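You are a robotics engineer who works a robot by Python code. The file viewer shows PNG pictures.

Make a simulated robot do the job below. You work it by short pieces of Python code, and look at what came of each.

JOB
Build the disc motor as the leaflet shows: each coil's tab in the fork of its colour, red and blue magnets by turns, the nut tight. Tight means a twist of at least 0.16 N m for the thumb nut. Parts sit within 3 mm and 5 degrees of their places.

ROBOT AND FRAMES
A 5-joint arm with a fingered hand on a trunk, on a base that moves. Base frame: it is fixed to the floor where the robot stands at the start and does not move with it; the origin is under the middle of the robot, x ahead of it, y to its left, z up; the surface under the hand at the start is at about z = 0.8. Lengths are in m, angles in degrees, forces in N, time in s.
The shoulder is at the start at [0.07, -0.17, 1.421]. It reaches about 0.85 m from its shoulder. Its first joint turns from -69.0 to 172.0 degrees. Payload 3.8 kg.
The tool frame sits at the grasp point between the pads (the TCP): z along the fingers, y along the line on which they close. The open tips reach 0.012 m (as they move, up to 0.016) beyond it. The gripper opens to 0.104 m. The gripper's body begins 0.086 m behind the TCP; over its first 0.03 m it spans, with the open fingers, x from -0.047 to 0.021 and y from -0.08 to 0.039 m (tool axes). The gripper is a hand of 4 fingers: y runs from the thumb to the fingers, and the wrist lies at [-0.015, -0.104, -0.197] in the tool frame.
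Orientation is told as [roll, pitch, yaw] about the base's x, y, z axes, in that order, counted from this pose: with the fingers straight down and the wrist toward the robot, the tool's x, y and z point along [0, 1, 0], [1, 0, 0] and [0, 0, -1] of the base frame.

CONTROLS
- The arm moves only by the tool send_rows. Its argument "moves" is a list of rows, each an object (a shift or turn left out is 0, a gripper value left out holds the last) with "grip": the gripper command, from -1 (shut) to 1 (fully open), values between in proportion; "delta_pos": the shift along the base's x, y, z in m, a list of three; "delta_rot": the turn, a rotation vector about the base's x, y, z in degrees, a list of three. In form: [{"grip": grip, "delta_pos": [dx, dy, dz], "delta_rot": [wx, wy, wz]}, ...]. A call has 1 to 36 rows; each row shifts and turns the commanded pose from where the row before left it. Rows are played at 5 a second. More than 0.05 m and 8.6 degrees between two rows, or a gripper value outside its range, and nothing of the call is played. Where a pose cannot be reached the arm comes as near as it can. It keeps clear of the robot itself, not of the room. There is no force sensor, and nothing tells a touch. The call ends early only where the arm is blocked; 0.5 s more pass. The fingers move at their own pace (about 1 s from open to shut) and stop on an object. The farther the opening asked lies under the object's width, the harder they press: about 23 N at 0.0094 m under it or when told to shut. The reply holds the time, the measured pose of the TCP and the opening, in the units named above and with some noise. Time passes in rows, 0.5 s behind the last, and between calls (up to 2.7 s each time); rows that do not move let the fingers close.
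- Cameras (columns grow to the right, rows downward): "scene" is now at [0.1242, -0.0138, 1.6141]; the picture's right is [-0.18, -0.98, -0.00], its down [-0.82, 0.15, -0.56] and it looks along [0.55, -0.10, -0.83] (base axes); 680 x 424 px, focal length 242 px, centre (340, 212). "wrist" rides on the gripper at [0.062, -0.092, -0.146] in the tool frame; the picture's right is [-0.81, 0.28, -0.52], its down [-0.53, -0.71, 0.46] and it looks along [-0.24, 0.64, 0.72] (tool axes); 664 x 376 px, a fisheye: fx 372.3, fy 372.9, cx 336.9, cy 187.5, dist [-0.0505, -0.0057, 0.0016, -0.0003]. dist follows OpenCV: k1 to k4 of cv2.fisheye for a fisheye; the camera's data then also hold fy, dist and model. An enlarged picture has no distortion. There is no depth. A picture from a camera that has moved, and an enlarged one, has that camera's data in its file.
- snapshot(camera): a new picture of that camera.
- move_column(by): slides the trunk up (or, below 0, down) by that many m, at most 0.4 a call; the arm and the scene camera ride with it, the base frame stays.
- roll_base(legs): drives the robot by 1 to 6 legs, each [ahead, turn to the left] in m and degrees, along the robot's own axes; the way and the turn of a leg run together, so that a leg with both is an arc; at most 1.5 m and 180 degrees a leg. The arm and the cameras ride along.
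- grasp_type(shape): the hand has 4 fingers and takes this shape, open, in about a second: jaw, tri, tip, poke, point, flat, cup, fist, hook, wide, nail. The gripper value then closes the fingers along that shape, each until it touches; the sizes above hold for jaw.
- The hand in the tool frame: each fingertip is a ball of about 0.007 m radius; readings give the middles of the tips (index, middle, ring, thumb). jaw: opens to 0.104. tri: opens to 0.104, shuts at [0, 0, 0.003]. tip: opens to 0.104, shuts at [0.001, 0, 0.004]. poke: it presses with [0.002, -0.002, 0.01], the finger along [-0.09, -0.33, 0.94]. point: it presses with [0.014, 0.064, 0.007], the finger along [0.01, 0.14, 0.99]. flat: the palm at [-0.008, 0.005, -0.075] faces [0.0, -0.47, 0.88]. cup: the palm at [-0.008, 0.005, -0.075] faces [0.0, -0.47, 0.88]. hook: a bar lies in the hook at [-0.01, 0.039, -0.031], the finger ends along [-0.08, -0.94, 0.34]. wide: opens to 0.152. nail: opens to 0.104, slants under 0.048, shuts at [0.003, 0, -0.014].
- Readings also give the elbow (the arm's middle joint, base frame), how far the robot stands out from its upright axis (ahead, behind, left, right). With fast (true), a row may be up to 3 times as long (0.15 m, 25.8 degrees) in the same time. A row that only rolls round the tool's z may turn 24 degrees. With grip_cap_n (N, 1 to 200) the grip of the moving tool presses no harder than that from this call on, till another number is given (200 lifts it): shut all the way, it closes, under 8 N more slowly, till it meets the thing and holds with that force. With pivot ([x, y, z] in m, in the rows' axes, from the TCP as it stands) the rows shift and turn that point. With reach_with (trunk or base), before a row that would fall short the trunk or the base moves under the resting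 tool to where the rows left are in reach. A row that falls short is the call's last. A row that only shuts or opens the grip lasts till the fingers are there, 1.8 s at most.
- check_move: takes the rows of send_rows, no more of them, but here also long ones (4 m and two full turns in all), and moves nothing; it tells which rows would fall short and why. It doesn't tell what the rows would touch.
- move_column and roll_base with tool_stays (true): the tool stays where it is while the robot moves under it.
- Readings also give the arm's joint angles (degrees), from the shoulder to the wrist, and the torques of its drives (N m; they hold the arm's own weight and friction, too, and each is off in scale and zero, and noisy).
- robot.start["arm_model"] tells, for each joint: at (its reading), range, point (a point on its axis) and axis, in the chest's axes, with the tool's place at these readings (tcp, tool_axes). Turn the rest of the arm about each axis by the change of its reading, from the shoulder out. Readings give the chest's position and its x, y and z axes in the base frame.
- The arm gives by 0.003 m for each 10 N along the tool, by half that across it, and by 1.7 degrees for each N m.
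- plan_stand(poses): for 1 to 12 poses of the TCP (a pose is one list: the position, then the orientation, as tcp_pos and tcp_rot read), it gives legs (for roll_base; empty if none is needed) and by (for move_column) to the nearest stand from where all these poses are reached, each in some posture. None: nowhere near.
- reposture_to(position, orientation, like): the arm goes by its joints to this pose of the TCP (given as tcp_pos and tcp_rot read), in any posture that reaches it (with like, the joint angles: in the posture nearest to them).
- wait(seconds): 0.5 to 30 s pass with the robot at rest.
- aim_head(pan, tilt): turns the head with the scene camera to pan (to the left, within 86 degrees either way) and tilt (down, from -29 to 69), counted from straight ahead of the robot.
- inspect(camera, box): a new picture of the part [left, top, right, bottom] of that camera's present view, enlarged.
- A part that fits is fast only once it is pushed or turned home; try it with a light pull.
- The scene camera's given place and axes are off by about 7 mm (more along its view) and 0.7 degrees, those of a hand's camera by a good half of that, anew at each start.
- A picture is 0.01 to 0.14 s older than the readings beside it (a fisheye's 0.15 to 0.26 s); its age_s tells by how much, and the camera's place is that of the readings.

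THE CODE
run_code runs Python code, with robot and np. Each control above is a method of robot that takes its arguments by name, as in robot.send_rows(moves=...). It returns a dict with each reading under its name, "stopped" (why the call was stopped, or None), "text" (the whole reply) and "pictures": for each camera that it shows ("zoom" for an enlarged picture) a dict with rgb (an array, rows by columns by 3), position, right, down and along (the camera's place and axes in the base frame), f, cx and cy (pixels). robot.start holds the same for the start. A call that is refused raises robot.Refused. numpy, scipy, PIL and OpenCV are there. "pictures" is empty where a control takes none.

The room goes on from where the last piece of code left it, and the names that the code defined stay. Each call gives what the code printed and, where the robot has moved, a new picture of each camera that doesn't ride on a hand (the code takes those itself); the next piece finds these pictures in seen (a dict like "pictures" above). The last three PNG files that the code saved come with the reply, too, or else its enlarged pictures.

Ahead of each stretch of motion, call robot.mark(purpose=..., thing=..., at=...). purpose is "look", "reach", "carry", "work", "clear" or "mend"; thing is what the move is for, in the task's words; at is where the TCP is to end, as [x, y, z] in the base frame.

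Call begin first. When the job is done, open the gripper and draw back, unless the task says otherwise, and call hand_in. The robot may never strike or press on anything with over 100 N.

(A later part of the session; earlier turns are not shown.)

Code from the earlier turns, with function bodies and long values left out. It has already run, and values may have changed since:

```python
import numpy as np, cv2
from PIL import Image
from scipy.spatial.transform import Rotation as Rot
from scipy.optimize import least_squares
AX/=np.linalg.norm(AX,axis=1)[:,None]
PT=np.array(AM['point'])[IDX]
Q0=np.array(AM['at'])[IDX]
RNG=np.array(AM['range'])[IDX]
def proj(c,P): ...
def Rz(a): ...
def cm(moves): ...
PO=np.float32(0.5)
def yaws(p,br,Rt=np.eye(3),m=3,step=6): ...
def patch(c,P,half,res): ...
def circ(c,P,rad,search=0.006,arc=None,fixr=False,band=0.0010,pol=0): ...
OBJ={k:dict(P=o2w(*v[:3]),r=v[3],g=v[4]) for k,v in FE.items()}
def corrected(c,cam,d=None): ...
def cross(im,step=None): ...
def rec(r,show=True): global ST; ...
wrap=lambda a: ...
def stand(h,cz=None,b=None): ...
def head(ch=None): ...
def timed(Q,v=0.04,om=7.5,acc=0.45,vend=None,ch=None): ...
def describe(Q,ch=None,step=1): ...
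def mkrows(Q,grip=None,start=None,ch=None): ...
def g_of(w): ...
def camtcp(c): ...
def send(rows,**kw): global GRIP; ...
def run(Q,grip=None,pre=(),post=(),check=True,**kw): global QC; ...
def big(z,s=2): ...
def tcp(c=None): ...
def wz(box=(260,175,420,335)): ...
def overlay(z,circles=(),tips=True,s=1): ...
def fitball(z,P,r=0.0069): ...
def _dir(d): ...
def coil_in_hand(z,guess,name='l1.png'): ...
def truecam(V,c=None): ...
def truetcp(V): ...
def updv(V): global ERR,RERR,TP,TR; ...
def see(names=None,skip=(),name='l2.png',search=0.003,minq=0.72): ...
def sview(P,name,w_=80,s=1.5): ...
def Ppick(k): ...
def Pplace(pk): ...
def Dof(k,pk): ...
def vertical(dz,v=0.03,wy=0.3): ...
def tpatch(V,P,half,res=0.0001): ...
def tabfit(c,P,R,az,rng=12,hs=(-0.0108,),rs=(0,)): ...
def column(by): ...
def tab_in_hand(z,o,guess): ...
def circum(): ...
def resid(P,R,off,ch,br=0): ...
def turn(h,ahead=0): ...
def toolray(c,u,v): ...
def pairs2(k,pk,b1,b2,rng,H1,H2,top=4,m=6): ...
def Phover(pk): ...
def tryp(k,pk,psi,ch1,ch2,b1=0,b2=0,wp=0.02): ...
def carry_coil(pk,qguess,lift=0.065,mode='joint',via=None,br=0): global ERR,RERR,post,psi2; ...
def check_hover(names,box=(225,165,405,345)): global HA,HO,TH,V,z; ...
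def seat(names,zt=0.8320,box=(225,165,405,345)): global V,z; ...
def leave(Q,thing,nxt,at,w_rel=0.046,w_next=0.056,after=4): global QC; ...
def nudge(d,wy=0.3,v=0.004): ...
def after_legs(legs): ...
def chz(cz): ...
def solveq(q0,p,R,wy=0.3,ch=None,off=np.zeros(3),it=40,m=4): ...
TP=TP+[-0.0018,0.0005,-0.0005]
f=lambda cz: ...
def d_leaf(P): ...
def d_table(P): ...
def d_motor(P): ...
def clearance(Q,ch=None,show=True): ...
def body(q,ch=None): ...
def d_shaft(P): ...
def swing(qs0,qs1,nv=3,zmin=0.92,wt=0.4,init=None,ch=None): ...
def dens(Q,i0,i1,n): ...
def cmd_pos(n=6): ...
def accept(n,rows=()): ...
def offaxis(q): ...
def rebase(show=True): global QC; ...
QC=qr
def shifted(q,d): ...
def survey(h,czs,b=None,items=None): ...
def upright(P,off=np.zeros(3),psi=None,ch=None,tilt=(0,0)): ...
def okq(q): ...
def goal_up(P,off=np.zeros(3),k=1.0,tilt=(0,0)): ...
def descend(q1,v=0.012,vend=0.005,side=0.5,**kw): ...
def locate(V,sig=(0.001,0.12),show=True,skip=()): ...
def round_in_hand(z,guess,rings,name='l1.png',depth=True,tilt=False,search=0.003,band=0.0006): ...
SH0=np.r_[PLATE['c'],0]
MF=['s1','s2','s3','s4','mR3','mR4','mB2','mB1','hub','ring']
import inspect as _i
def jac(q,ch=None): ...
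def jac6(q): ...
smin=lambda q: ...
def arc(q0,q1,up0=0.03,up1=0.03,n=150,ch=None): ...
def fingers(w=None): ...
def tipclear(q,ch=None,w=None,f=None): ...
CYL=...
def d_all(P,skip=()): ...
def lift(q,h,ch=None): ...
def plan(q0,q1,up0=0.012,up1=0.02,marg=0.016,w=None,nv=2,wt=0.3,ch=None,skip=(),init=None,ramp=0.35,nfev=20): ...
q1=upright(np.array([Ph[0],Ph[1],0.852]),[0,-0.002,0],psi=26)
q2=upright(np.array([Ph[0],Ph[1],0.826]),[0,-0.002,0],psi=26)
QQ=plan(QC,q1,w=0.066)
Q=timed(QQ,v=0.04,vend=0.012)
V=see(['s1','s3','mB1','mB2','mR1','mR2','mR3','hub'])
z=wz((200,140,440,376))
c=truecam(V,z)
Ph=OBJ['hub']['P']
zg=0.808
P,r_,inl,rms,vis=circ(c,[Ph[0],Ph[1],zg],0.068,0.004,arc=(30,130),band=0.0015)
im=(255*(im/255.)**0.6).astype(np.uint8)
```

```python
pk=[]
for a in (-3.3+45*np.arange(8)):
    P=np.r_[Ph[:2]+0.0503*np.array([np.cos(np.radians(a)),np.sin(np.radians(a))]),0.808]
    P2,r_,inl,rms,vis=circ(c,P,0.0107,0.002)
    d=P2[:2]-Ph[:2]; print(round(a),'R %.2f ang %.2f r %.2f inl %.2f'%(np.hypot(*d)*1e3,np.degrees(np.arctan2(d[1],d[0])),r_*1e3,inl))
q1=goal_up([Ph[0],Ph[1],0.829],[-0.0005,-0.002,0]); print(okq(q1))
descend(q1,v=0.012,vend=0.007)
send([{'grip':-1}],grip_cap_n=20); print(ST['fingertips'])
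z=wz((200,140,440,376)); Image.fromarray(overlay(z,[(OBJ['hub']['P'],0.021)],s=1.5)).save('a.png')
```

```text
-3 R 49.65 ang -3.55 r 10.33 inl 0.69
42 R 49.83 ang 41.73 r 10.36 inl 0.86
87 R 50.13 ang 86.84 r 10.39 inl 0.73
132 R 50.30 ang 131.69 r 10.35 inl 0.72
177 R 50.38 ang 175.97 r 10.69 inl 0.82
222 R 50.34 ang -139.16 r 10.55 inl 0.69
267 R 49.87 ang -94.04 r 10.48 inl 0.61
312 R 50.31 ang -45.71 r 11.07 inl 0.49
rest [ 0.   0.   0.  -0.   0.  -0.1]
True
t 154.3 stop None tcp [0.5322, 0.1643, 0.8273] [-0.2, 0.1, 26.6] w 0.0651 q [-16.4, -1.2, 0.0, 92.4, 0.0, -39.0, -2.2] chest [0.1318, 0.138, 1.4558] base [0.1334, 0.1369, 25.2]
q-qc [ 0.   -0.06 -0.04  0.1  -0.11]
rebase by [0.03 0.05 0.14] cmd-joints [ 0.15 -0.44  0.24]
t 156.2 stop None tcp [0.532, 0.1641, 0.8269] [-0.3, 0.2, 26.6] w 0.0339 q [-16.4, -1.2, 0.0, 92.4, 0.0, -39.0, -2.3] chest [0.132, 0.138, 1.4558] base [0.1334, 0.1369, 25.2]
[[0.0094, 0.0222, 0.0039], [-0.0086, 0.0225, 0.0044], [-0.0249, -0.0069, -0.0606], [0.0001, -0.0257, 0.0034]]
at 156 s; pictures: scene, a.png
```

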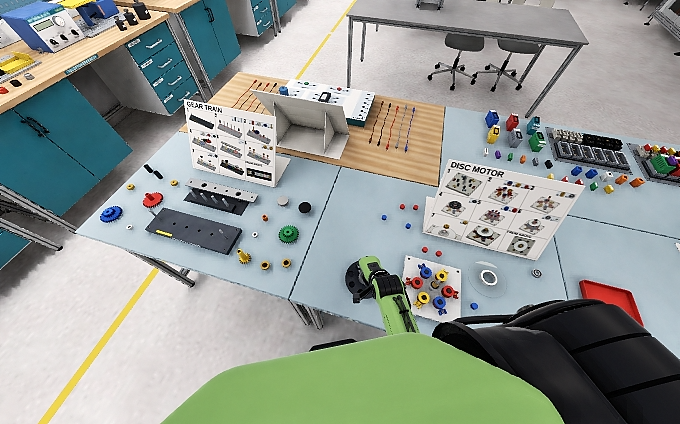

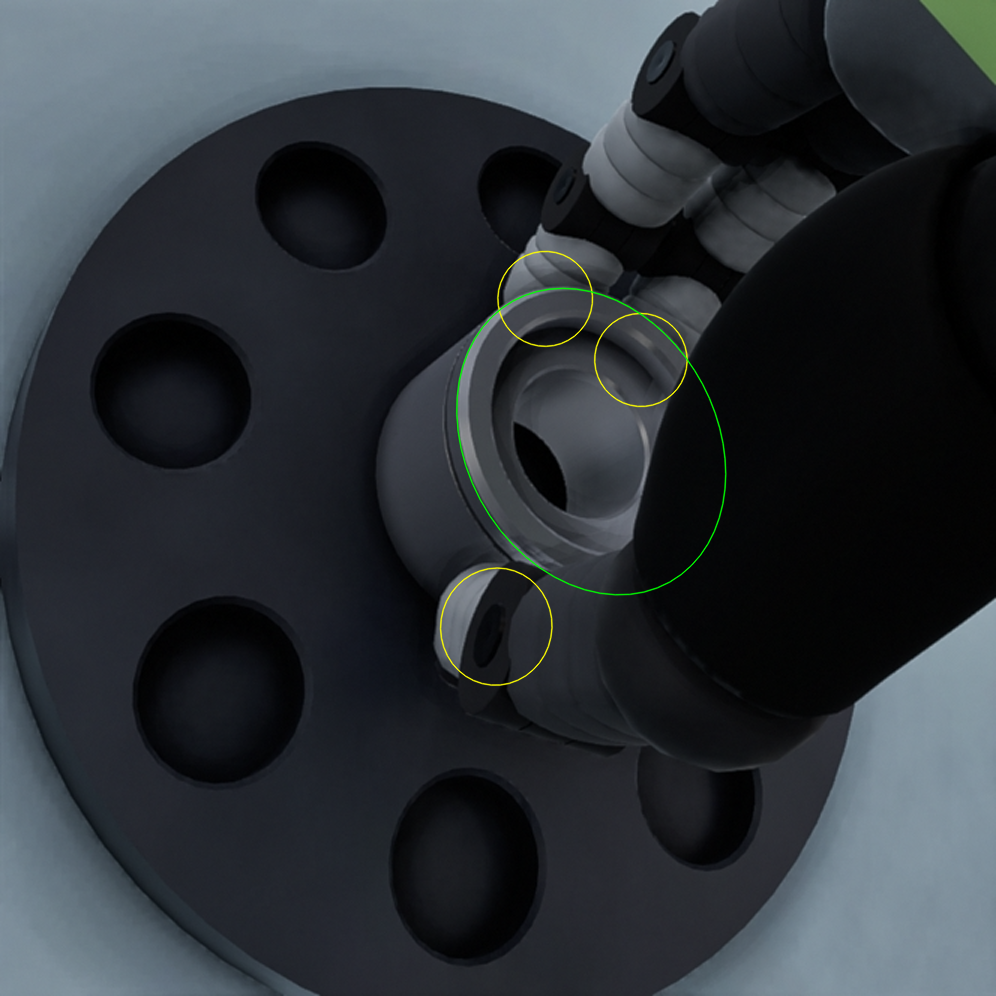

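```python
def fit_circles(c,P,R,circles,free=(1,1,1,1,1,1),band=0.0012,mask=None,iters=(1,0.6,0.4),vis=None,s=1,prior=(1,1,1,1,1,1),gmin=8,step=0.0012):
    """circles: (x,y,h,r,(a0,a1)) in the thing's frame; the arc is counted from the direction to the camera"""
    F=cv2.GaussianBlur(np.sqrt(c['rgb'].astype(np.float32)+6)*16,(0,0),1.3); gu=cv2.Sobel(F,cv2.CV_32F,1,0); gv=cv2.Sobel(F,cv2.CV_32F,0,1)
    P=np.array(P,float); v=R.T@(c['position']-P); L=[];Tn=[]
    for x_,y_,h,r_,arc_ in circles:
        A=np.arctan2(v[1]-y_,v[0]-x_)+np.radians(np.arange(arc_[0],arc_[1],min(6,np.degrees(step/r_)))); L.append(np.stack([x_+r_*np.cos(A),y_+r_*np.sin(A),h+0*A],1)); Tn.append(np.stack([-np.sin(A),np.cos(A),0*A],1))
    ri=np.concatenate([[i]*len(l) for i,l in enumerate(L)]); L=np.vstack(L); Tn=np.vstack(Tn); fr=np.array(free,bool); x=np.zeros(6); ppm=c['f']/((P-c['position'])@c['along']); Hh,Ww=F.shape[:2]
    def pose(x): return P+x[:3],Rot.from_rotvec(x[3:]).as_matrix()@R
    for it in iters:
        p,Rr=pose(x); uv=proj(c,p+L@Rr.T); t=proj(c,p+(L+1e-4*Tn)@Rr.T)-uv; t/=np.linalg.norm(t,axis=1)[:,None]; n=np.stack([t[:,1],-t[:,0]],1)
        ss=np.arange(-band*it*ppm,band*it*ppm+.01,0.25); U=(uv[None,:,0]+ss[:,None]*n[:,0]-PO).astype(np.float32); V=(uv[None,:,1]+ss[:,None]*n[:,1]-PO).astype(np.float32)
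        a=cv2.remap(gu,U,V,cv2.INTER_LINEAR); b=cv2.remap(gv,U,V,cv2.INTER_LINEAR); G=np.linalg.norm(a*n[None,:,0,None]+b*n[None,:,1,None],axis=2); Gt=np.linalg.norm(a*t[None,:,0,None]+b*t[None,:,1,None],axis=2)
        kk=G.argmax(0); j=np.arange(len(kk)); ok=(kk>0)&(kk<len(ss)-1)&(G[kk,j]>gmin)&(Gt[kk,j]<0.4*G[kk,j]); E=uv+ss[kk][:,None]*n; ok&=(E[:,0]>4)&(E[:,0]<Ww-4)&(E[:,1]>4)&(E[:,1]<Hh-4)
        if mask is not None: ok&=~mask[np.clip(E[:,1].astype(int),0,Hh-1),np.clip(E[:,0].astype(int),0,Ww-1)]
        def f(y):
            xx=x.copy(); xx[fr]=y; p,Rr=pose(xx); e=((proj(c,p+L[ok]@Rr.T)-E[ok])*n[ok]).sum(1)/ppm*1e3
            return np.r_[e,0.1*xx[fr]/np.array(prior)[fr]]
        so=least_squares(f,x[fr],loss='cauchy',f_scale=0.15,x_scale=np.array([1e-3]*3+[0.02]*3)[fr]); x[fr]=so.x
    e=so.fun[:ok.sum()]; p,Rr=pose(x)
    if vis is not None:
        for (u,v_),ee in zip(E[ok],e): cv2.circle(vis,(int(round((u*s-.5)*16)),int(round((v_*s-.5)*16))),20,(0,255,0) if abs(ee)<0.25 else (255,0,255),-1,cv2.LINE_AA,4)
    return p,Rr,[(int((np.abs(e[ri[ok]==i])<0.25).sum()),round(float(np.median(e[ri[ok]==i])),2) if (ri[ok]==i).any() else None) for i in range(len(circles))]
RP=0.05
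ROT=[(0,0,-0.0005,0.068,(75,285)),(0,0,-0.0085,0.068,(-45,45)),(0,0,0,0.021,(-75,75)),(0,0,0.0249,0.021,(100,260))]+[(RP*np.cos(a),RP*np.sin(a),-0.0006,0.0104,(0,360)) for a in np.radians(45*np.arange(8))]
def gam(im,g=0.65): return (255*(im/255.)**g).astype(np.uint8)
def rotor_in_hand(z,o,Ro,name='a.png',band=0.002):
    c=corrected(z,'wrist'); p,R=camtcp(z); vis=gam(big(z,1.5))
    P2,R2,info=fit_circles(c,p+R@o,R@Ro,ROT,band=band,iters=(1,0.6,0.35,0.25),vis=vis,s=1.5); Image.fromarray(vis).save(name)
    o2=R.T@(P2-p); R2t=R.T@R2; print('disc in tool',(o2*1e3).round(2),'axis',np.degrees(R2t[:2,2]).round(2),info); return o2,R2t
p,R=camtcp(z); RO,RRO=rotor_in_hand(z,np.array([0,-0.001,0.0205]),R.T@Rz(-3.5))
HO=RO+RRO[:,2]*0.0254; print(HO)
CYL.pop('hub'); CYL.pop('disc')
HELD=[[RO[0]+r_*np.cos(a),RO[1]+r_*np.sin(a),RO[2]+0.004,0.005] for r_,n in ((0.063,28),(0.047,20),(0.031,14),(0.015,6)) for a in np.arange(n)*2*np.pi/n]
ERR=np.array([-0.001,0.0008,0]); RERR=np.eye(3)
q1=upright(np.array([SH0[0],SH0[1],0.9155])-ERR,RO,psi=0)
QQ=plan(QC,q1,up0=0.04,up1=0.012,marg=0.014); Q=timed(QQ,v=0.03,vend=0.01); describe(Q,step=2); print(cm(mkrows(Q)))
```

```text
disc in tool [-0.35  0.22 18.13] axis [ 0.16 -0.3 ] [(111, 0.01), (57, 0.07), (13, -0.27), (19, 0.04), (3, 0.11), (19, -0.0), (44, -0.01), (45, -0.01), (42, 0.06), (53, 0.0), (27, -0.14), (0, None)]
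[-2.81538906e-04  8.93686648e-05 -7.27090845e-03]
clear mm [ 1 25 36 44 44 45 48 30 16 15 17 17 14 11] min inner 13.6 max tilt 1.5
0 [0.533 0.166 0.827] yaw 26.6 [-0.  -0.2] [-16.  -1.  92. -39.  -2.]
2 [0.533 0.158 0.853] yaw 25.6 [-0.  -0.1] [-18.  -0.  99. -44.  -1.]
4 [0.537 0.115 0.889] yaw 19.6 [-0.2  0.2] [-22.   6. 109. -50.  10.]
6 [0.545 0.065 0.916] yaw 13.6 [-1.   0.1] [-26.  15. 115. -52.  23.]
8 [0.551 0.013 0.939] yaw 8.0 [-1.4 -0.4] [-31.  27. 119. -54.  38.]
10 [ 0.554 -0.034  0.944] yaw 1.6 [-0.7 -0.3] [-35.  37. 119. -54.  53.]
12 [ 0.556 -0.058  0.94 ] yaw -1.9 [-0.2 -0.1] [-37.  41. 117. -52.  60.]
14 [ 0.557 -0.063  0.934] yaw -2.5 [-0. -0.] [-37.  41. 116. -51.  61.]
every row is in reach
at 156 s; pictures: scene, a.png
```

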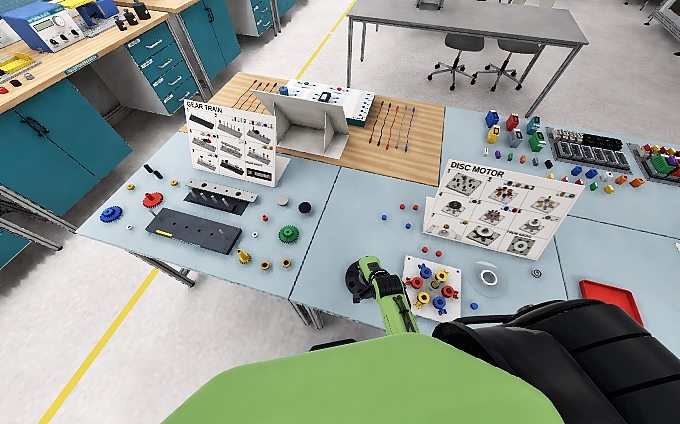

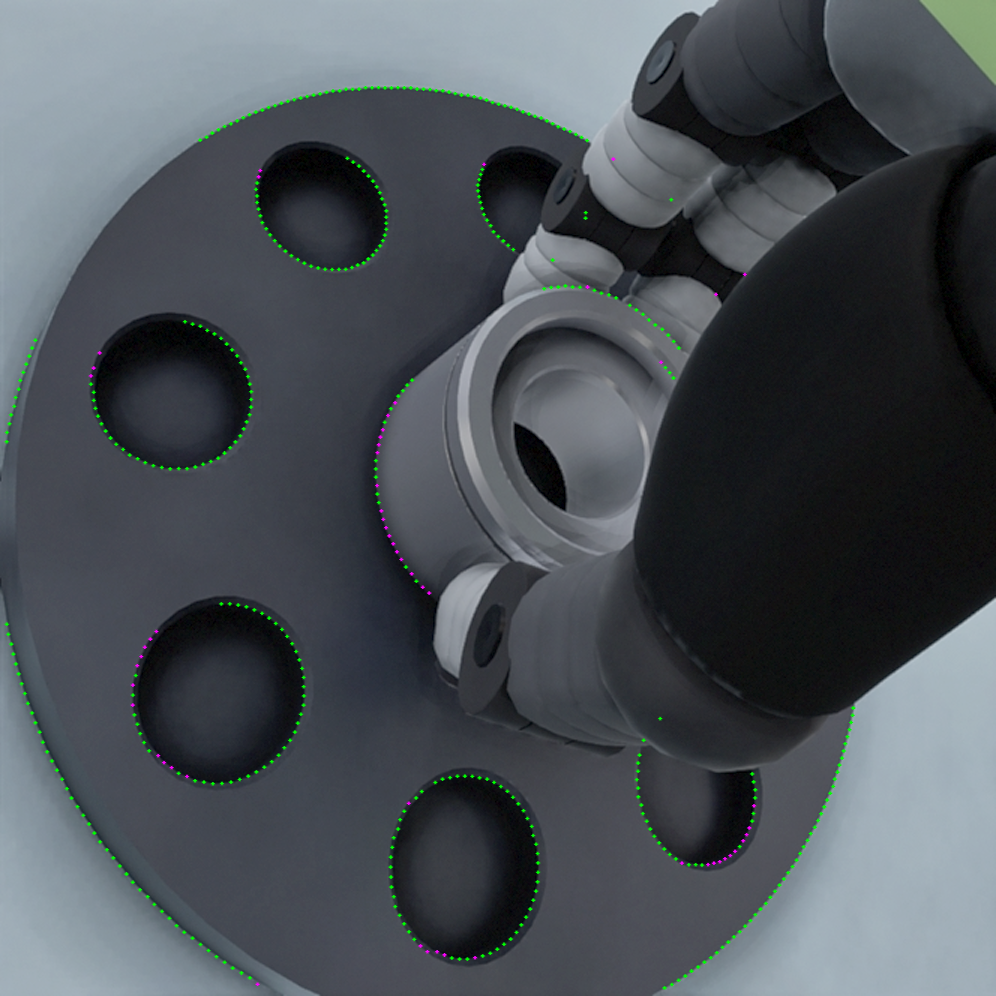

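```python
robot.mark(purpose='carry',thing='rotor',at=[0.556,-0.063,0.870])
run(Q); rebase(); print(ST['joint torques'])
V=see(MF); z=wz((200,140,440,376)); RO,RRO=rotor_in_hand(z,RO,RRO)
B=TP+TR@RO; A=TR@RRO[:,2]; print('disc',B.round(4),((B-SH0)[:2]*1e3).round(2),'lean',np.degrees(A[:2]).round(2))
```

```text
t 159.9 stop None tcp [0.5568, -0.0636, 0.9328] [0.3, -0.1, -2.5] w 0.0325 q [-36.4, 40.6, 0.0, 115.8, 0.0, -51.0, 60.6] chest [0.1323, 0.1376, 1.4558] base [0.1334, 0.1369, 25.2]
q-qc [ 0.17 -0.19 -0.01  0.13 -0.08]
rebase by [-0.25  0.38  0.11] cmd-joints [-1.11 -1.28 -0.15]
[1.41, 6.91, -0.72, 5.43, 0.09, 0.62, 0.0]
view shift [ 1.47 -0.64 -0.46] [-0.1  -0.02 -0.04] {'s1': (0.06, 0.05), 's3': (0.06, 0.08), 'mR3': (0.05, -0.02), 'mB2': (0.03, 0.02), 'mB1': (0.06, 0.02)}
true tcp [ 0.5572 -0.0623  0.9327] yaw -2.58 tilt [-0.07  0.32] err [ 0.3   1.03 -0.88] [ 0.03 -0.02 -0.1 ] true-joints [-0.81 -0.25 -1.02] true-read [ 0.41  1.3  -0.09]
disc in tool [-0.2   0.45 18.75] axis [ 0.17 -0.45] [(110, 0.01), (46, 0.07), (7, -0.27), (22, 0.07), (0, None), (15, 0.11), (49, -0.03), (48, 0.02), (45, 0.1), (56, 0.0), (33, -0.11), (0, None)]
disc [ 0.5577 -0.0624  0.914 ] [1.5  0.62] lean [-0.53 -0.13]
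at 160 s; pictures: scene, l2.png, a.png
```

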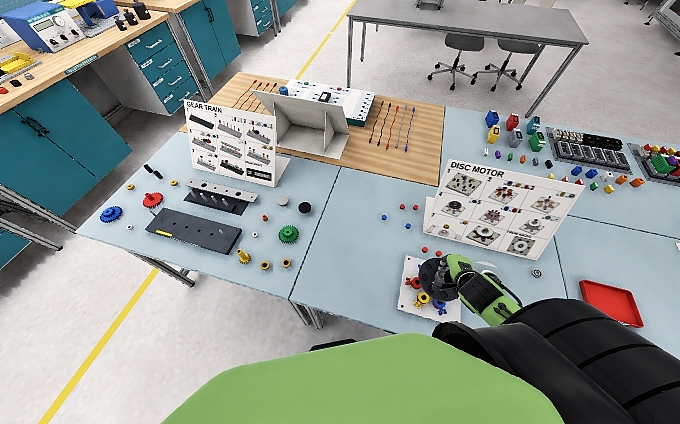

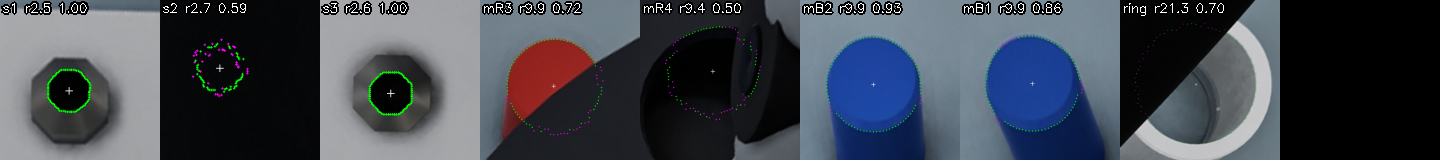

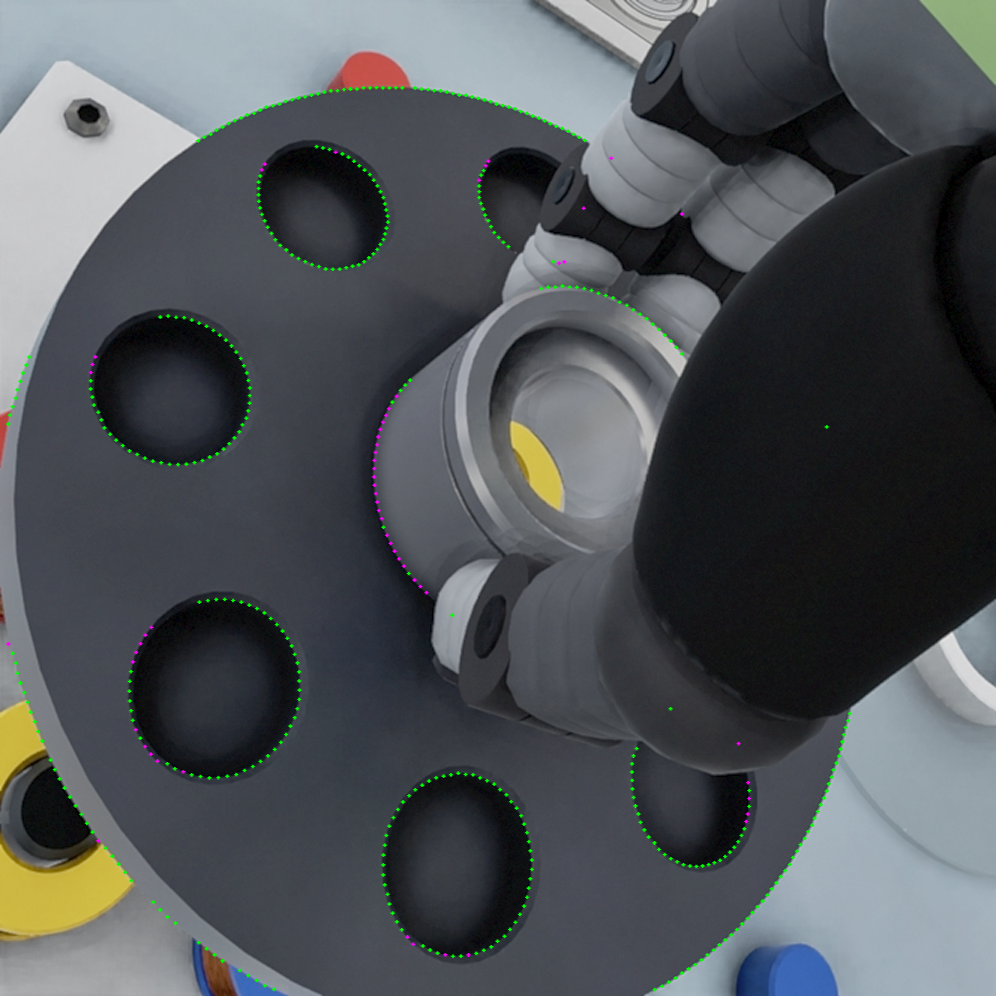

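```python
SH=np.array([0.5560,-0.0627,0])
q1=goal_up([SH[0],SH[1],0.876],RO); descend(q1,v=0.014,vend=0.007,side=0.3); print(ST['joint torques'])
V=see(MF); z=wz((200,140,440,376)); RO,RRO=rotor_in_hand(z,RO,RRO)
B=TP+TR@RO; A=TR@RRO[:,2]; print('disc',B.round(4),((B-SH)[:2]*1e3).round(2),'lean',np.degrees(A[:2]).round(2))
```

```text
rest [ 0.  -0.   0.   0.   0.   0.1]
t 161.8 stop None tcp [0.5547, -0.0645, 0.8948] [0.0, 0.0, 0.6] w 0.0325 q [-34.1, 35.3, 0.0, 107.8, 0.0, -43.6, 52.6] chest [0.1323, 0.1375, 1.4558] base [0.1334, 0.1369, 25.2]
q-qc [ 0.14 -0.14 -0.03 -0.14 -0.13]
rebase by [0.09 0.1  0.02] cmd-joints [-0.22 -0.42  0.18]
[2.08, 6.02, -0.76, 5.11, 0.14, 0.66, -0.07]
view shift [ 0.22 -0.26 -0.4 ] [-0.12  0.14 -0.05] {'s1': (0.07, 0.06), 's3': (0.03, 0.08), 'mR3': (0.02, 0.03), 'mB2': (0.11, 0.05), 'ring': (0.1, 0.09)}
true tcp [ 0.5544 -0.0634  0.8955] yaw 0.47 tilt [-0.01 -0.02] err [-0.89  0.06 -0.09] [ 0.03 -0.05 -0.06] true-joints [-1.12 -0.37  0.09] true-read [-0.26  1.06  0.73]
disc in tool [-0.19  0.45 18.76] axis [ 0.1  -0.42] [(110, 0.0), (47, 0.11), (16, -0.22), (21, 0.02), (0, None), (17, 0.06), (49, -0.01), (47, 0.04), (41, 0.07), (54, -0.0), (34, -0.14), (1, 0.23)]
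disc [ 0.5549 -0.0636  0.8768] [-1.1  -0.93] lean [-0.43  0.12]
at 162 s; pictures: scene, l2.png, a.png
```

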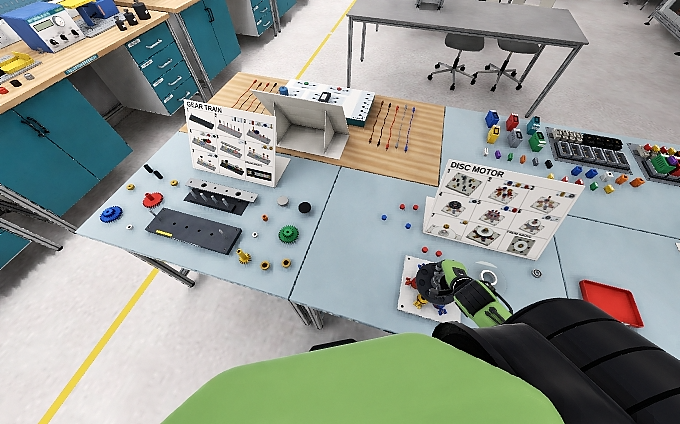

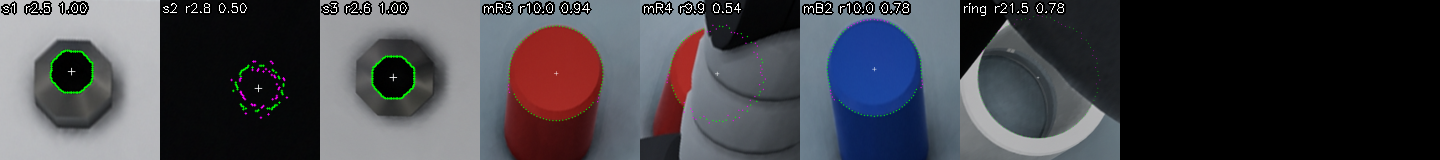

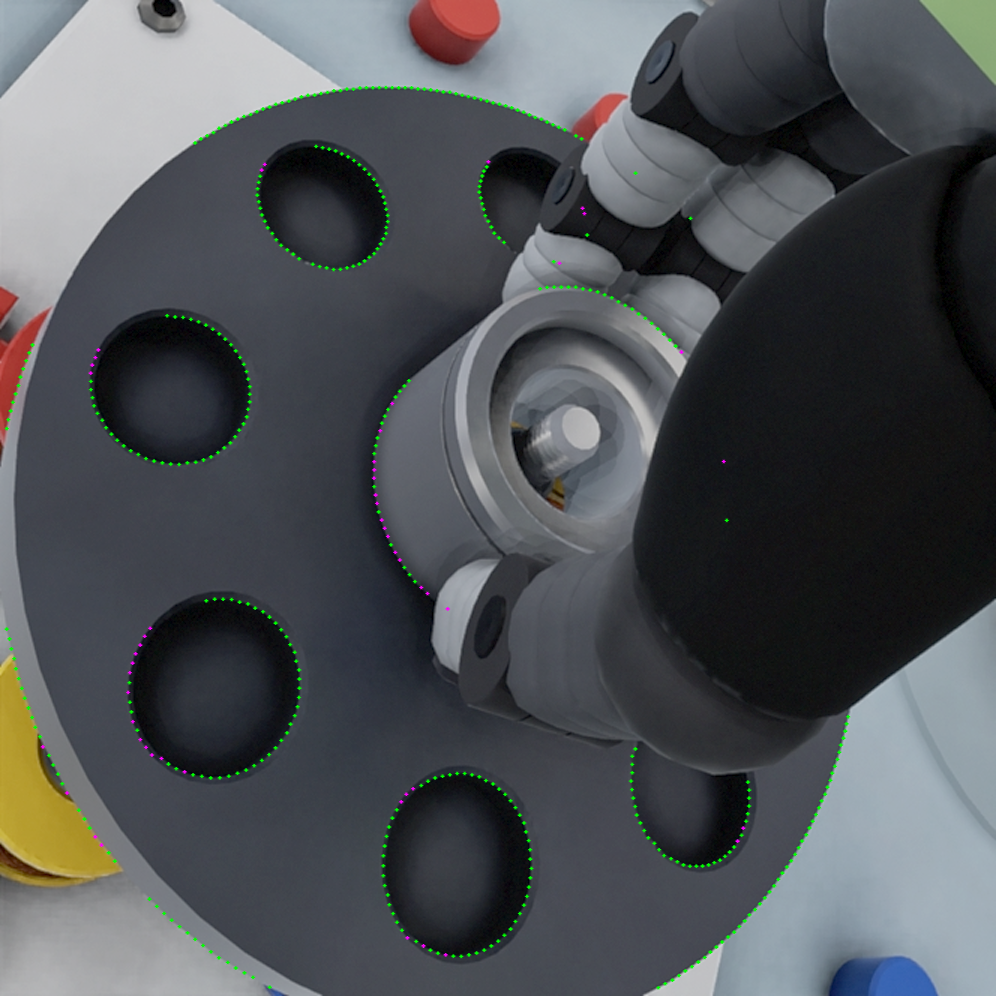

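```python
q1=goal_up([SH[0],SH[1],0.8635],RO); descend(q1,v=0.006,vend=0.005,side=0.3); print(ST['joint torques'])
V=see(MF,name=None); z=wz((200,140,440,376)); RO,RRO=rotor_in_hand(z,RO,RRO)
B=TP+TR@RO; A=TR@RRO[:,2]; print('disc',B.round(4),((B-SH)[:2]*1e3).round(2),'lean',np.degrees(A[:2]).round(2))
```

```text
rest [ 0.   -0.    0.    0.    0.    0.06]
t 163.0 stop None tcp [0.5567, -0.062, 0.8817] [0.0, 0.1, 1.0] w 0.0325 q [-32.5, 33.1, 0.0, 104.7, 0.0, -41.7, 49.8] chest [0.1317, 0.1373, 1.4561] base [0.1334, 0.1369, 25.2]
q-qc [ 0.34 -0.38 -0.11 -0.25 -0.55]
rebase by [ 0.65  0.33 -0.32] cmd-joints [ 0.05 -1.24  0.36]
[2.26, 6.02, -0.64, 5.46, 0.11, 0.79, -0.04]
view shift [ 0.41 -0.3   0.63] [-0.04  0.03 -0.02] {'s1': (0.07, 0.05), 's3': (0.03, 0.08), 'mR3': (0.07, 0.0), 'mB2': (0.09, 0.04)}
true tcp [ 0.5557 -0.0614  0.8824] yaw 0.98 tilt [ 0.05 -0.02] err [-0.73  1.13  0.04] [ 0.15 -0.01  0.  ] true-joints [-0.68 -0.11  0.39] true-read [-0.97  0.63  0.67]
disc in tool [-0.18  0.47 18.8 ] axis [ 0.08 -0.42] [(112, 0.01), (37, 0.12), (14, -0.27), (22, 0.04), (0, None), (18, 0.06), (50, -0.03), (47, 0.02), (43, 0.1), (57, -0.0), (34, -0.11), (0, -0.32)]
disc [ 0.5562 -0.0615  0.8636] [0.19 1.16] lean [-0.37  0.1 ]
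at 163 s; pictures: scene, a.png
```

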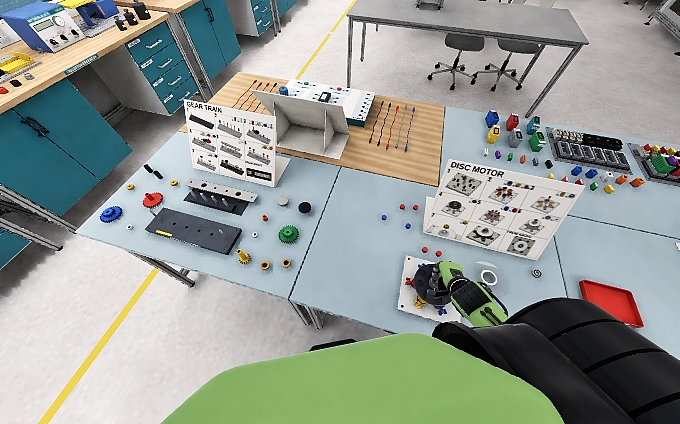

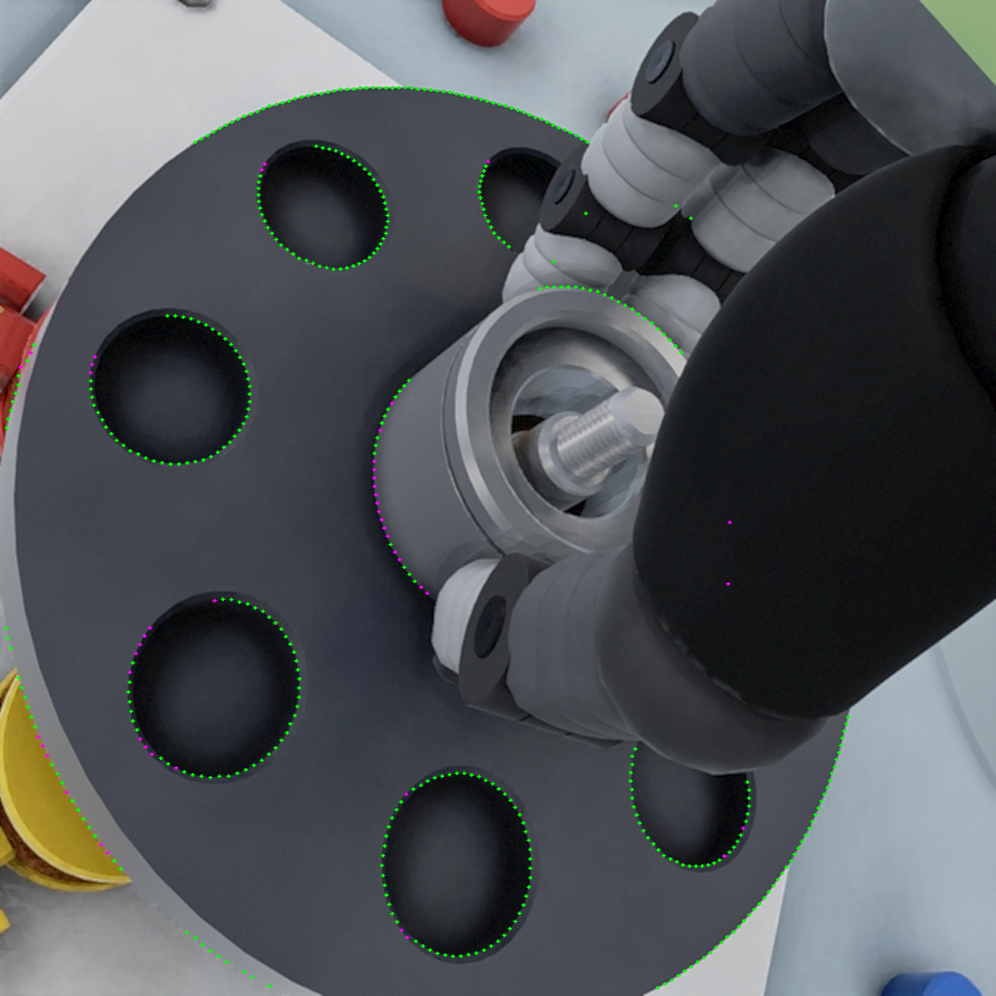

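```python
q1=goal_up([SH[0],SH[1]+0.0002,0.8505],RO); descend(q1,v=0.005,vend=0.004,side=0.2); print(ST['joint torques'])
V=see(MF,name=None); z=wz((200,140,440,376)); RO2,RRO2=rotor_in_hand(z,RO,RRO)
B=TP+TR@RO2; A=TR@RRO2[:,2]; print('disc',B.round(4),((B-SH)[:2]*1e3).round(2),'lean',np.degrees(A[:2]).round(2))
```

```text
rest [-0.  0. -0. -0. -0. -0.]
t 164.6 stop None tcp [0.5551, -0.0633, 0.8706] [0.0, 0.1, 1.4] w 0.0325 q [-31.9, 32.1, 0.0, 102.0, 0.0, -39.2, 48.4] chest [0.1317, 0.1372, 1.4561] base [0.1334, 0.1369, 25.2]
q-qc [-0.2   0.19  0.36 -0.2   0.3 ]
rebase by [-0.06 -0.05  0.  ] cmd-joints [ 0.38  0.03 -1.38]
[1.54, 6.49, -0.65, 5.14, 0.13, 0.95, 0.01]
view shift [ 0.22 -0.03 -0.56] [-0.02  0.04 -0.11] {'s1': (0.02, 0.07), 's3': (0.03, 0.08), 'mR3': (0.02, 0.02), 'mB2': (0.05, 0.04)}
true tcp [ 0.5559 -0.0623  0.8705] yaw 1.52 tilt [0.05 0.03] err [-0.31  1.21  1.27] [0.12 0.03 0.03] true-joints [ 0.07  1.23 -0.1 ] true-read [ 0.8   1.01 -0.08]
disc in tool [-0.3   0.44 18.82] axis [ 0.43 -0.34] [(109, 0.02), (35, 0.12), (16, -0.22), (22, 0.04), (0, None), (17, 0.08), (50, -0.01), (47, 0.03), (39, 0.05), (50, -0.0), (35, -0.11), (2, -0.03)]
disc [ 0.5563 -0.0626  0.8517] [0.34 0.13] lean [-0.3  0.4]
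at 165 s; pictures: scene, a.png
```

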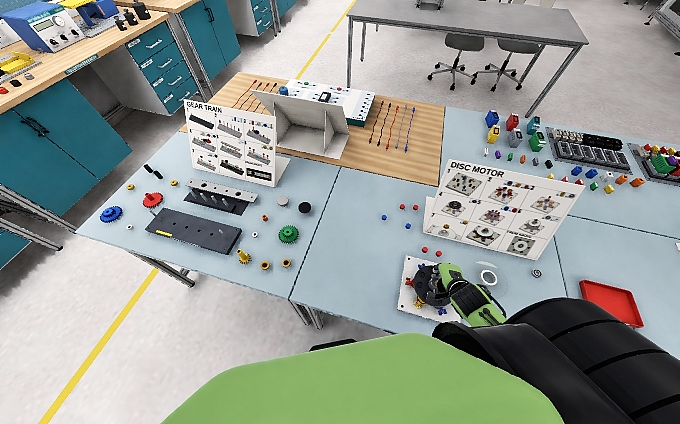

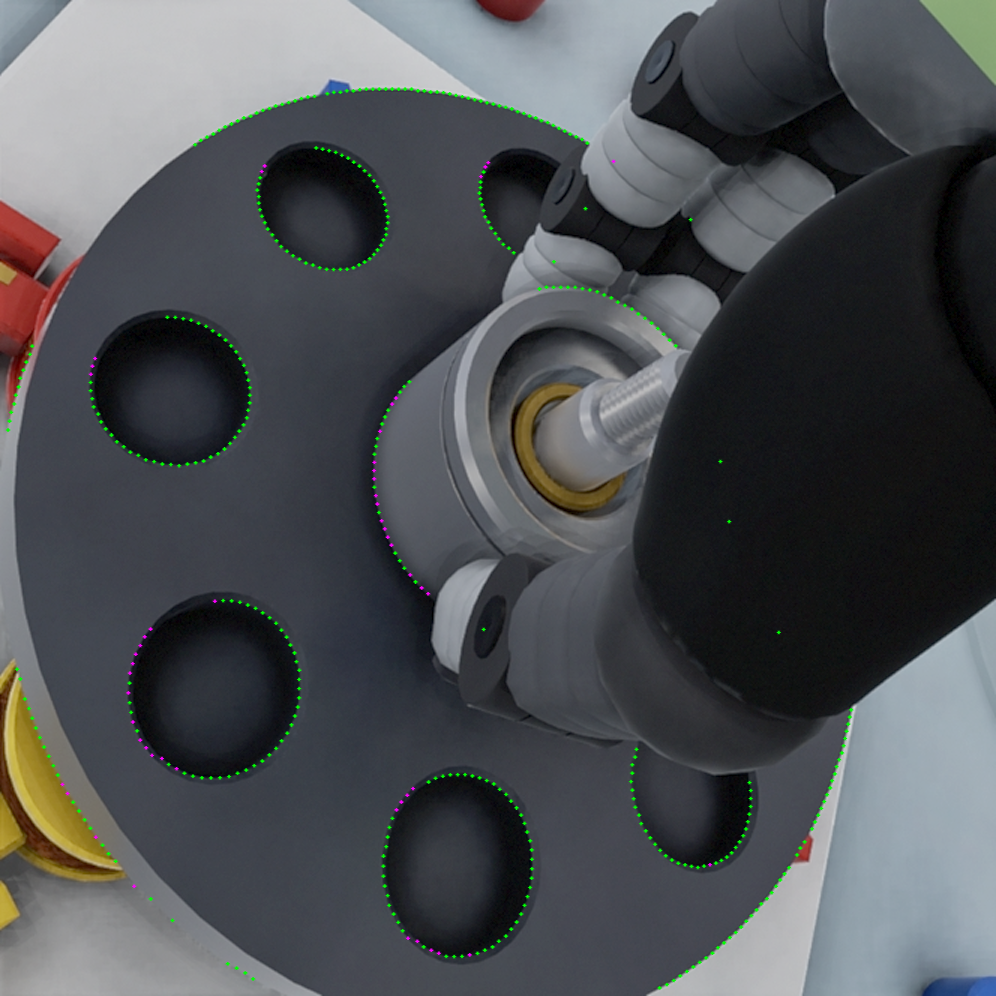

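```python
robot.mark(purpose='work',thing='rotor',at=[0.556,-0.063,0.869])
column(-0.002); rebase(); print(ST['joint torques'])
V=see(MF,name=None); z=wz((200,140,440,376)); RO2,RRO2=rotor_in_hand(z,RO,RRO)
B=TP+TR@RO2; A=TR@RRO2; print('disc',B.round(4),((B-SH)[:2]*1e3).round(2),'lean',np.degrees(A[:2,2]).round(2),'angle',np.degrees(np.arctan2(A[1,0],A[0,0])))
```

```text
t 165.1 stop None tcp [0.5567, -0.0633, 0.8703] [0.0, -0.2, 1.6] w 0.0326 q [-31.7, 31.9, 0.0, 101.7, 0.0, -39.0, 48.2] chest [0.131, 0.1367, 1.4551] base [0.1334, 0.1369, 25.2]
q-qc [ 0.02 -0.02  0.05  0.    0.  ]
rebase by [ 0.49  0.09 -0.52] cmd-joints [ 0.3  -0.44 -0.81]
[1.24, 5.4, -0.67, 3.65, 0.11, 0.49, -0.03]
view shift [-0.37  0.14  0.81] [-0.03  0.07  0.04] {'s1': (0.09, 0.07), 's3': (0.07, 0.08), 'mR3': (0.07, 0.02), 'mB2': (0.12, 0.06)}
true tcp [ 0.5553 -0.0624  0.8695] yaw 1.52 tilt [-0.04  0.05] err [-0.98  1.63  1.53] [0.1  0.03 0.03] true-joints [-0.68  1.19  0.72] true-read [-1.35  0.93 -0.77]
disc in tool [-0.31  0.46 18.71] axis [ 0.39 -0.37] [(110, -0.0), (31, 0.12), (15, -0.24), (21, 0.01), (2, -0.11), (19, 0.01), (49, -0.01), (46, -0.0), (40, 0.06), (52, 0.0), (33, -0.11), (1, -0.04)]
disc [ 0.5558 -0.0627  0.8508] [-0.17  0.05] lean [-0.42  0.33] angle -29.579154982723
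at 165 s; pictures: scene, a.png
```

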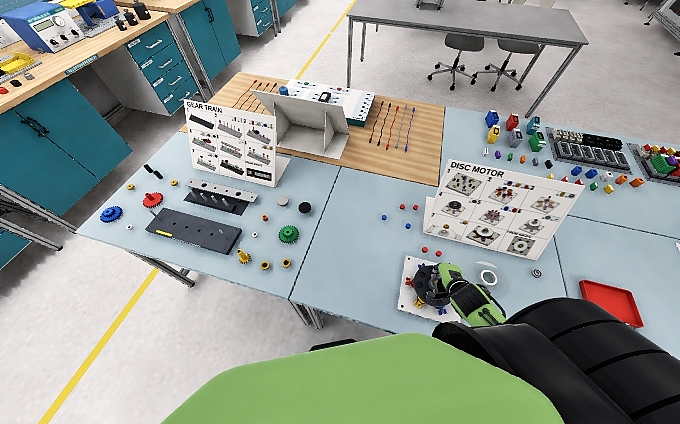

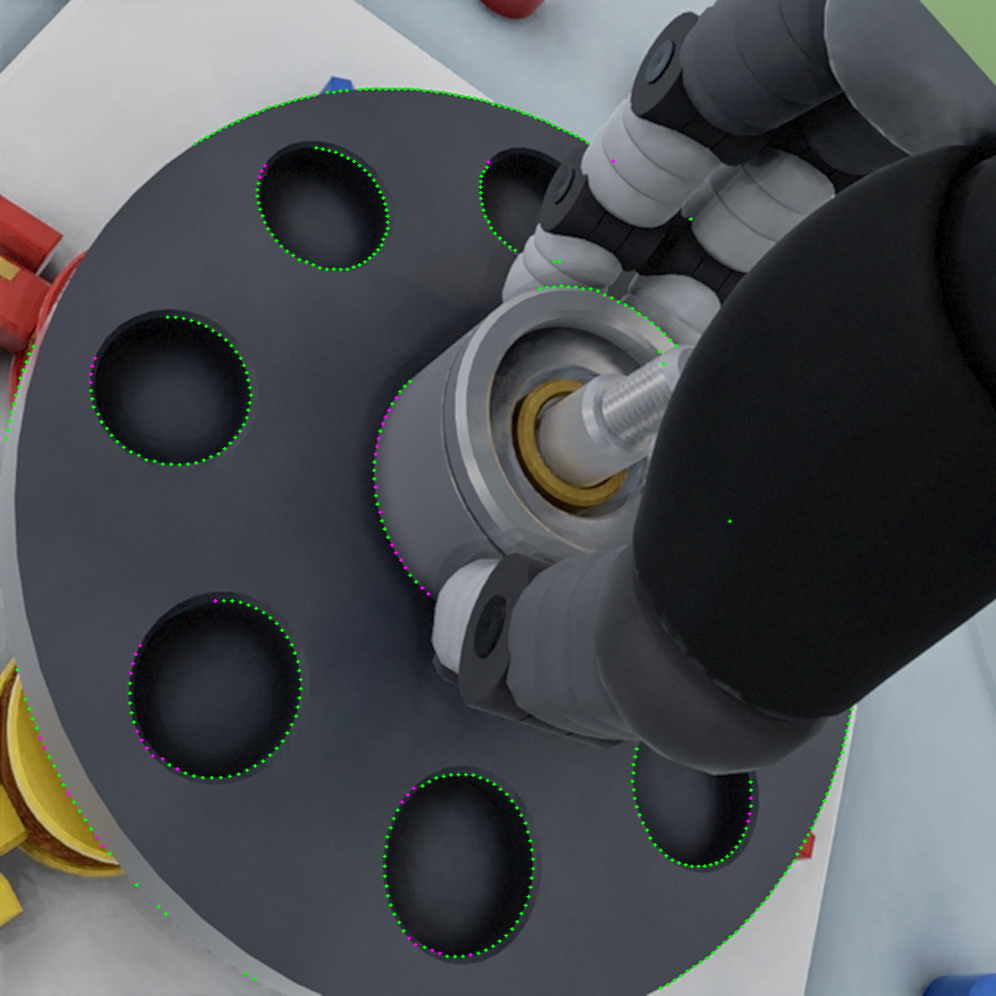

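```python
def tool_ray(z,u,v,x=None,zt=None):
    c=corrected(z,'wrist'); p,R=camtcp(z); d=np.array(c['along'])+np.array(c['right'])*(u-c['cx'])/c['f']+np.array(c['down'])*(v-c['cy'])/c['f']
    o=R.T@(np.array(c['position'])-p); d=R.T@d; t=(x-o[0])/d[0] if x is not None else (zt-o[2])/d[2]; return o+t*d
z=wz(); print(z['rgb'].shape)
for nm,(u,v),x in (('index DIP',(463,55),0.017),('thumb IP',(425,680),0.009)):
    for dx in (-0.0015,0,0.0015): print(nm,(tool_ray(z,(u+100)/2,(v+150)/2,x+dx)*1e3).round(1))
z=wz((200,140,440,376))
for nm,(u,v),x in (('index DIP',(563,185),0.017),('index PIP',(660,62),0.018),('thumb IP',(490,625),0.009)): print(nm,(tool_ray(z,u/1.5,v/1.5,x)*1e3).round(1))
print(ST['fingertips'])
sview([0.556,-0.063,0.89],'b.png',90)
RA=-29.6
def pocket(k,ang=None,z_=0.8508): a=np.radians((RA if ang is None else ang)+45*k); return np.array([SH[0]+RP*np.cos(a),SH[1]+RP*np.sin(a),z_])
def sols(P,ch,brs=(0,1)): return [(br,round(float(wrap(a+head(ch)))),q) for br in brs for a,q in yaws(ch[1].T@(np.array(P)-ch[0]),br)]
for h in (25,15,5):
  for cz in (1.455,1.37,1.285):
    ch=stand(h,cz); s=''
    for k in range(8):
        a=wrap(RA+45*k); s+=' | %d:'%a
        for br,y,q in sols(pocket(k,z_=0.862),ch):
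            al=np.degrees(np.arcsin(np.cos(np.radians(y-a)))); s+=' %s%d(%d)'%('b' if br else '',y,al)
    print(h,cz,s)
```

```text
(664, 664, 3)
index DIP [15.5 25.9 -2.6]
index DIP [17.  22.1 -7.2]
index DIP [ 18.5  18.3 -11.9]
thumb IP [  7.5 -20.9 -12.8]
thumb IP [  9.  -22.8 -16.6]
thumb IP [ 10.5 -24.8 -20.3]
index DIP [17.  32.9 -7.3]
index PIP [ 18.   41.  -30.4]
thumb IP [  9.  -34.7 -16.5]
[[0.0094, 0.0222, 0.0039], [-0.0089, 0.0244, 0.0043], [-0.0244, -0.0051, -0.066], [-0.0002, -0.0254, 0.0029]]
25 1.455  | -29: | 15: | 60: | 105: | 150: | -164: | -119: | -74:
25 1.37  | -29: | 15: | 60: | 105: -8(-23) 1(-14) | 150: -28(-88) 11(-49) | -164: -30(-44) 5(-79) | -119: | -74:
25 1.285  | -29: -17(77) 36(24) | 15: -11(63) 39(66) | 60: -15(14) 44(73) | 105: -27(-42) 48(32) | 150: -37(-82) 47(-13) | -164: -40(-34) 41(-64) | -119: -36(6) 35(-64) | -74: -27(42) 33(-17)
15 1.455  | -29: | 15: | 60: | 105: | 150: | -164: | -119: | -74:
15 1.37  | -29: | 15: | 60: | 105: | 150: -16(-76) -10(-70) | -164: -21(-53) -6(-68) | -119: | -74:
15 1.285  | -29: | 15: | 60: | 105: -20(-35) 29(13) | 150: -35(-84) 38(-22) | -164: -38(-36) 39(-66) | -119: -32(2) 35(-64) | -74: -18(33) 30(-14)
5 1.455  | -29: | 15: | 60: | 105: | 150: | -164: | -119: | -74:
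5 1.37  | -29: | 15: | 60: | 105: | 150: | -164: | -119: | -74:
5 1.285  | -29: | 15: | 60: | 105: | 150: -29(-89) 12(-48) | -164: -32(-42) 19(-86) | -119: -17(-12) 12(-41) | -74:
at 165 s; pictures: b.png
```

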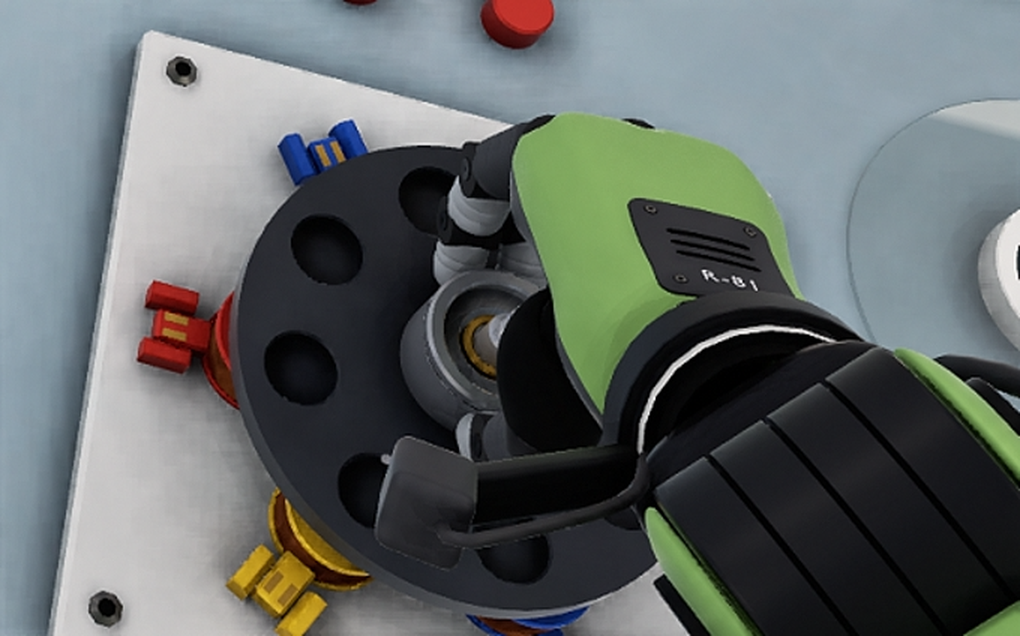

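```python
print(PT,AX,Q0,RNG)
import types
names=set()
for n,f_ in list(globals().items()):
    if isinstance(f_,types.FunctionType):
        try: src=_i.getsource(f_)
        except Exception: continue
        import re
        for w_ in ('SH','RP','RA','RO','RRO','ROT','CYL','lift','arc','plan','fingers','gam','pocket','sols','jac','pk','Ph','Ps','A','B'):
            if w_ in f_.__code__.co_names and w_ in ('SH','RP','RA','RO','ROT','lift','arc','plan','fingers','gam','pocket','sols','jac'): names.add((w_,n))
print(sorted(names))
```

```text
[[ 6.990e-02 -1.000e-01  1.000e-04]
 [ 6.990e-02 -1.692e-01  1.000e-04]
 [ 1.687e-01 -4.932e-01  3.750e-02]
 [ 3.305e-01 -4.594e-01 -1.947e-01]
 [ 3.636e-01 -4.594e-01 -2.386e-01]] [[ 0.00000000e+00 -9.99999955e-01  2.99999987e-04]
 [-6.01886274e-01  1.99995439e-04  7.98581789e-01]
 [ 7.62182409e-01  2.98593109e-01  5.74386743e-01]
 [ 7.62182409e-01  2.98593109e-01  5.74386743e-01]
 [ 6.01886274e-01 -1.99995439e-04 -7.98581789e-01]] [-53.   107.37 103.13 -13.13 107.36] [[ -66.  170.]
 [ -23.  147.]
 [   2.  144.]
 [-115.  115.]
 [-172.  172.]]
[('RA', 'pocket'), ('ROT', 'rotor_in_hand'), ('RP', 'pocket'), ('SH', 'ik'), ('SH', 'pocket'), ('SH', 'vik'), ('fingers', 'plan'), ('fingers', 'tipclear'), ('gam', 'rotor_in_hand'), ('jac', 'BA'), ('jac', 'minimize'), ('jac', 'offaxis'), ('lift', 'plan')]
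at 165 s; pictures: none, as the robot has not moved
```

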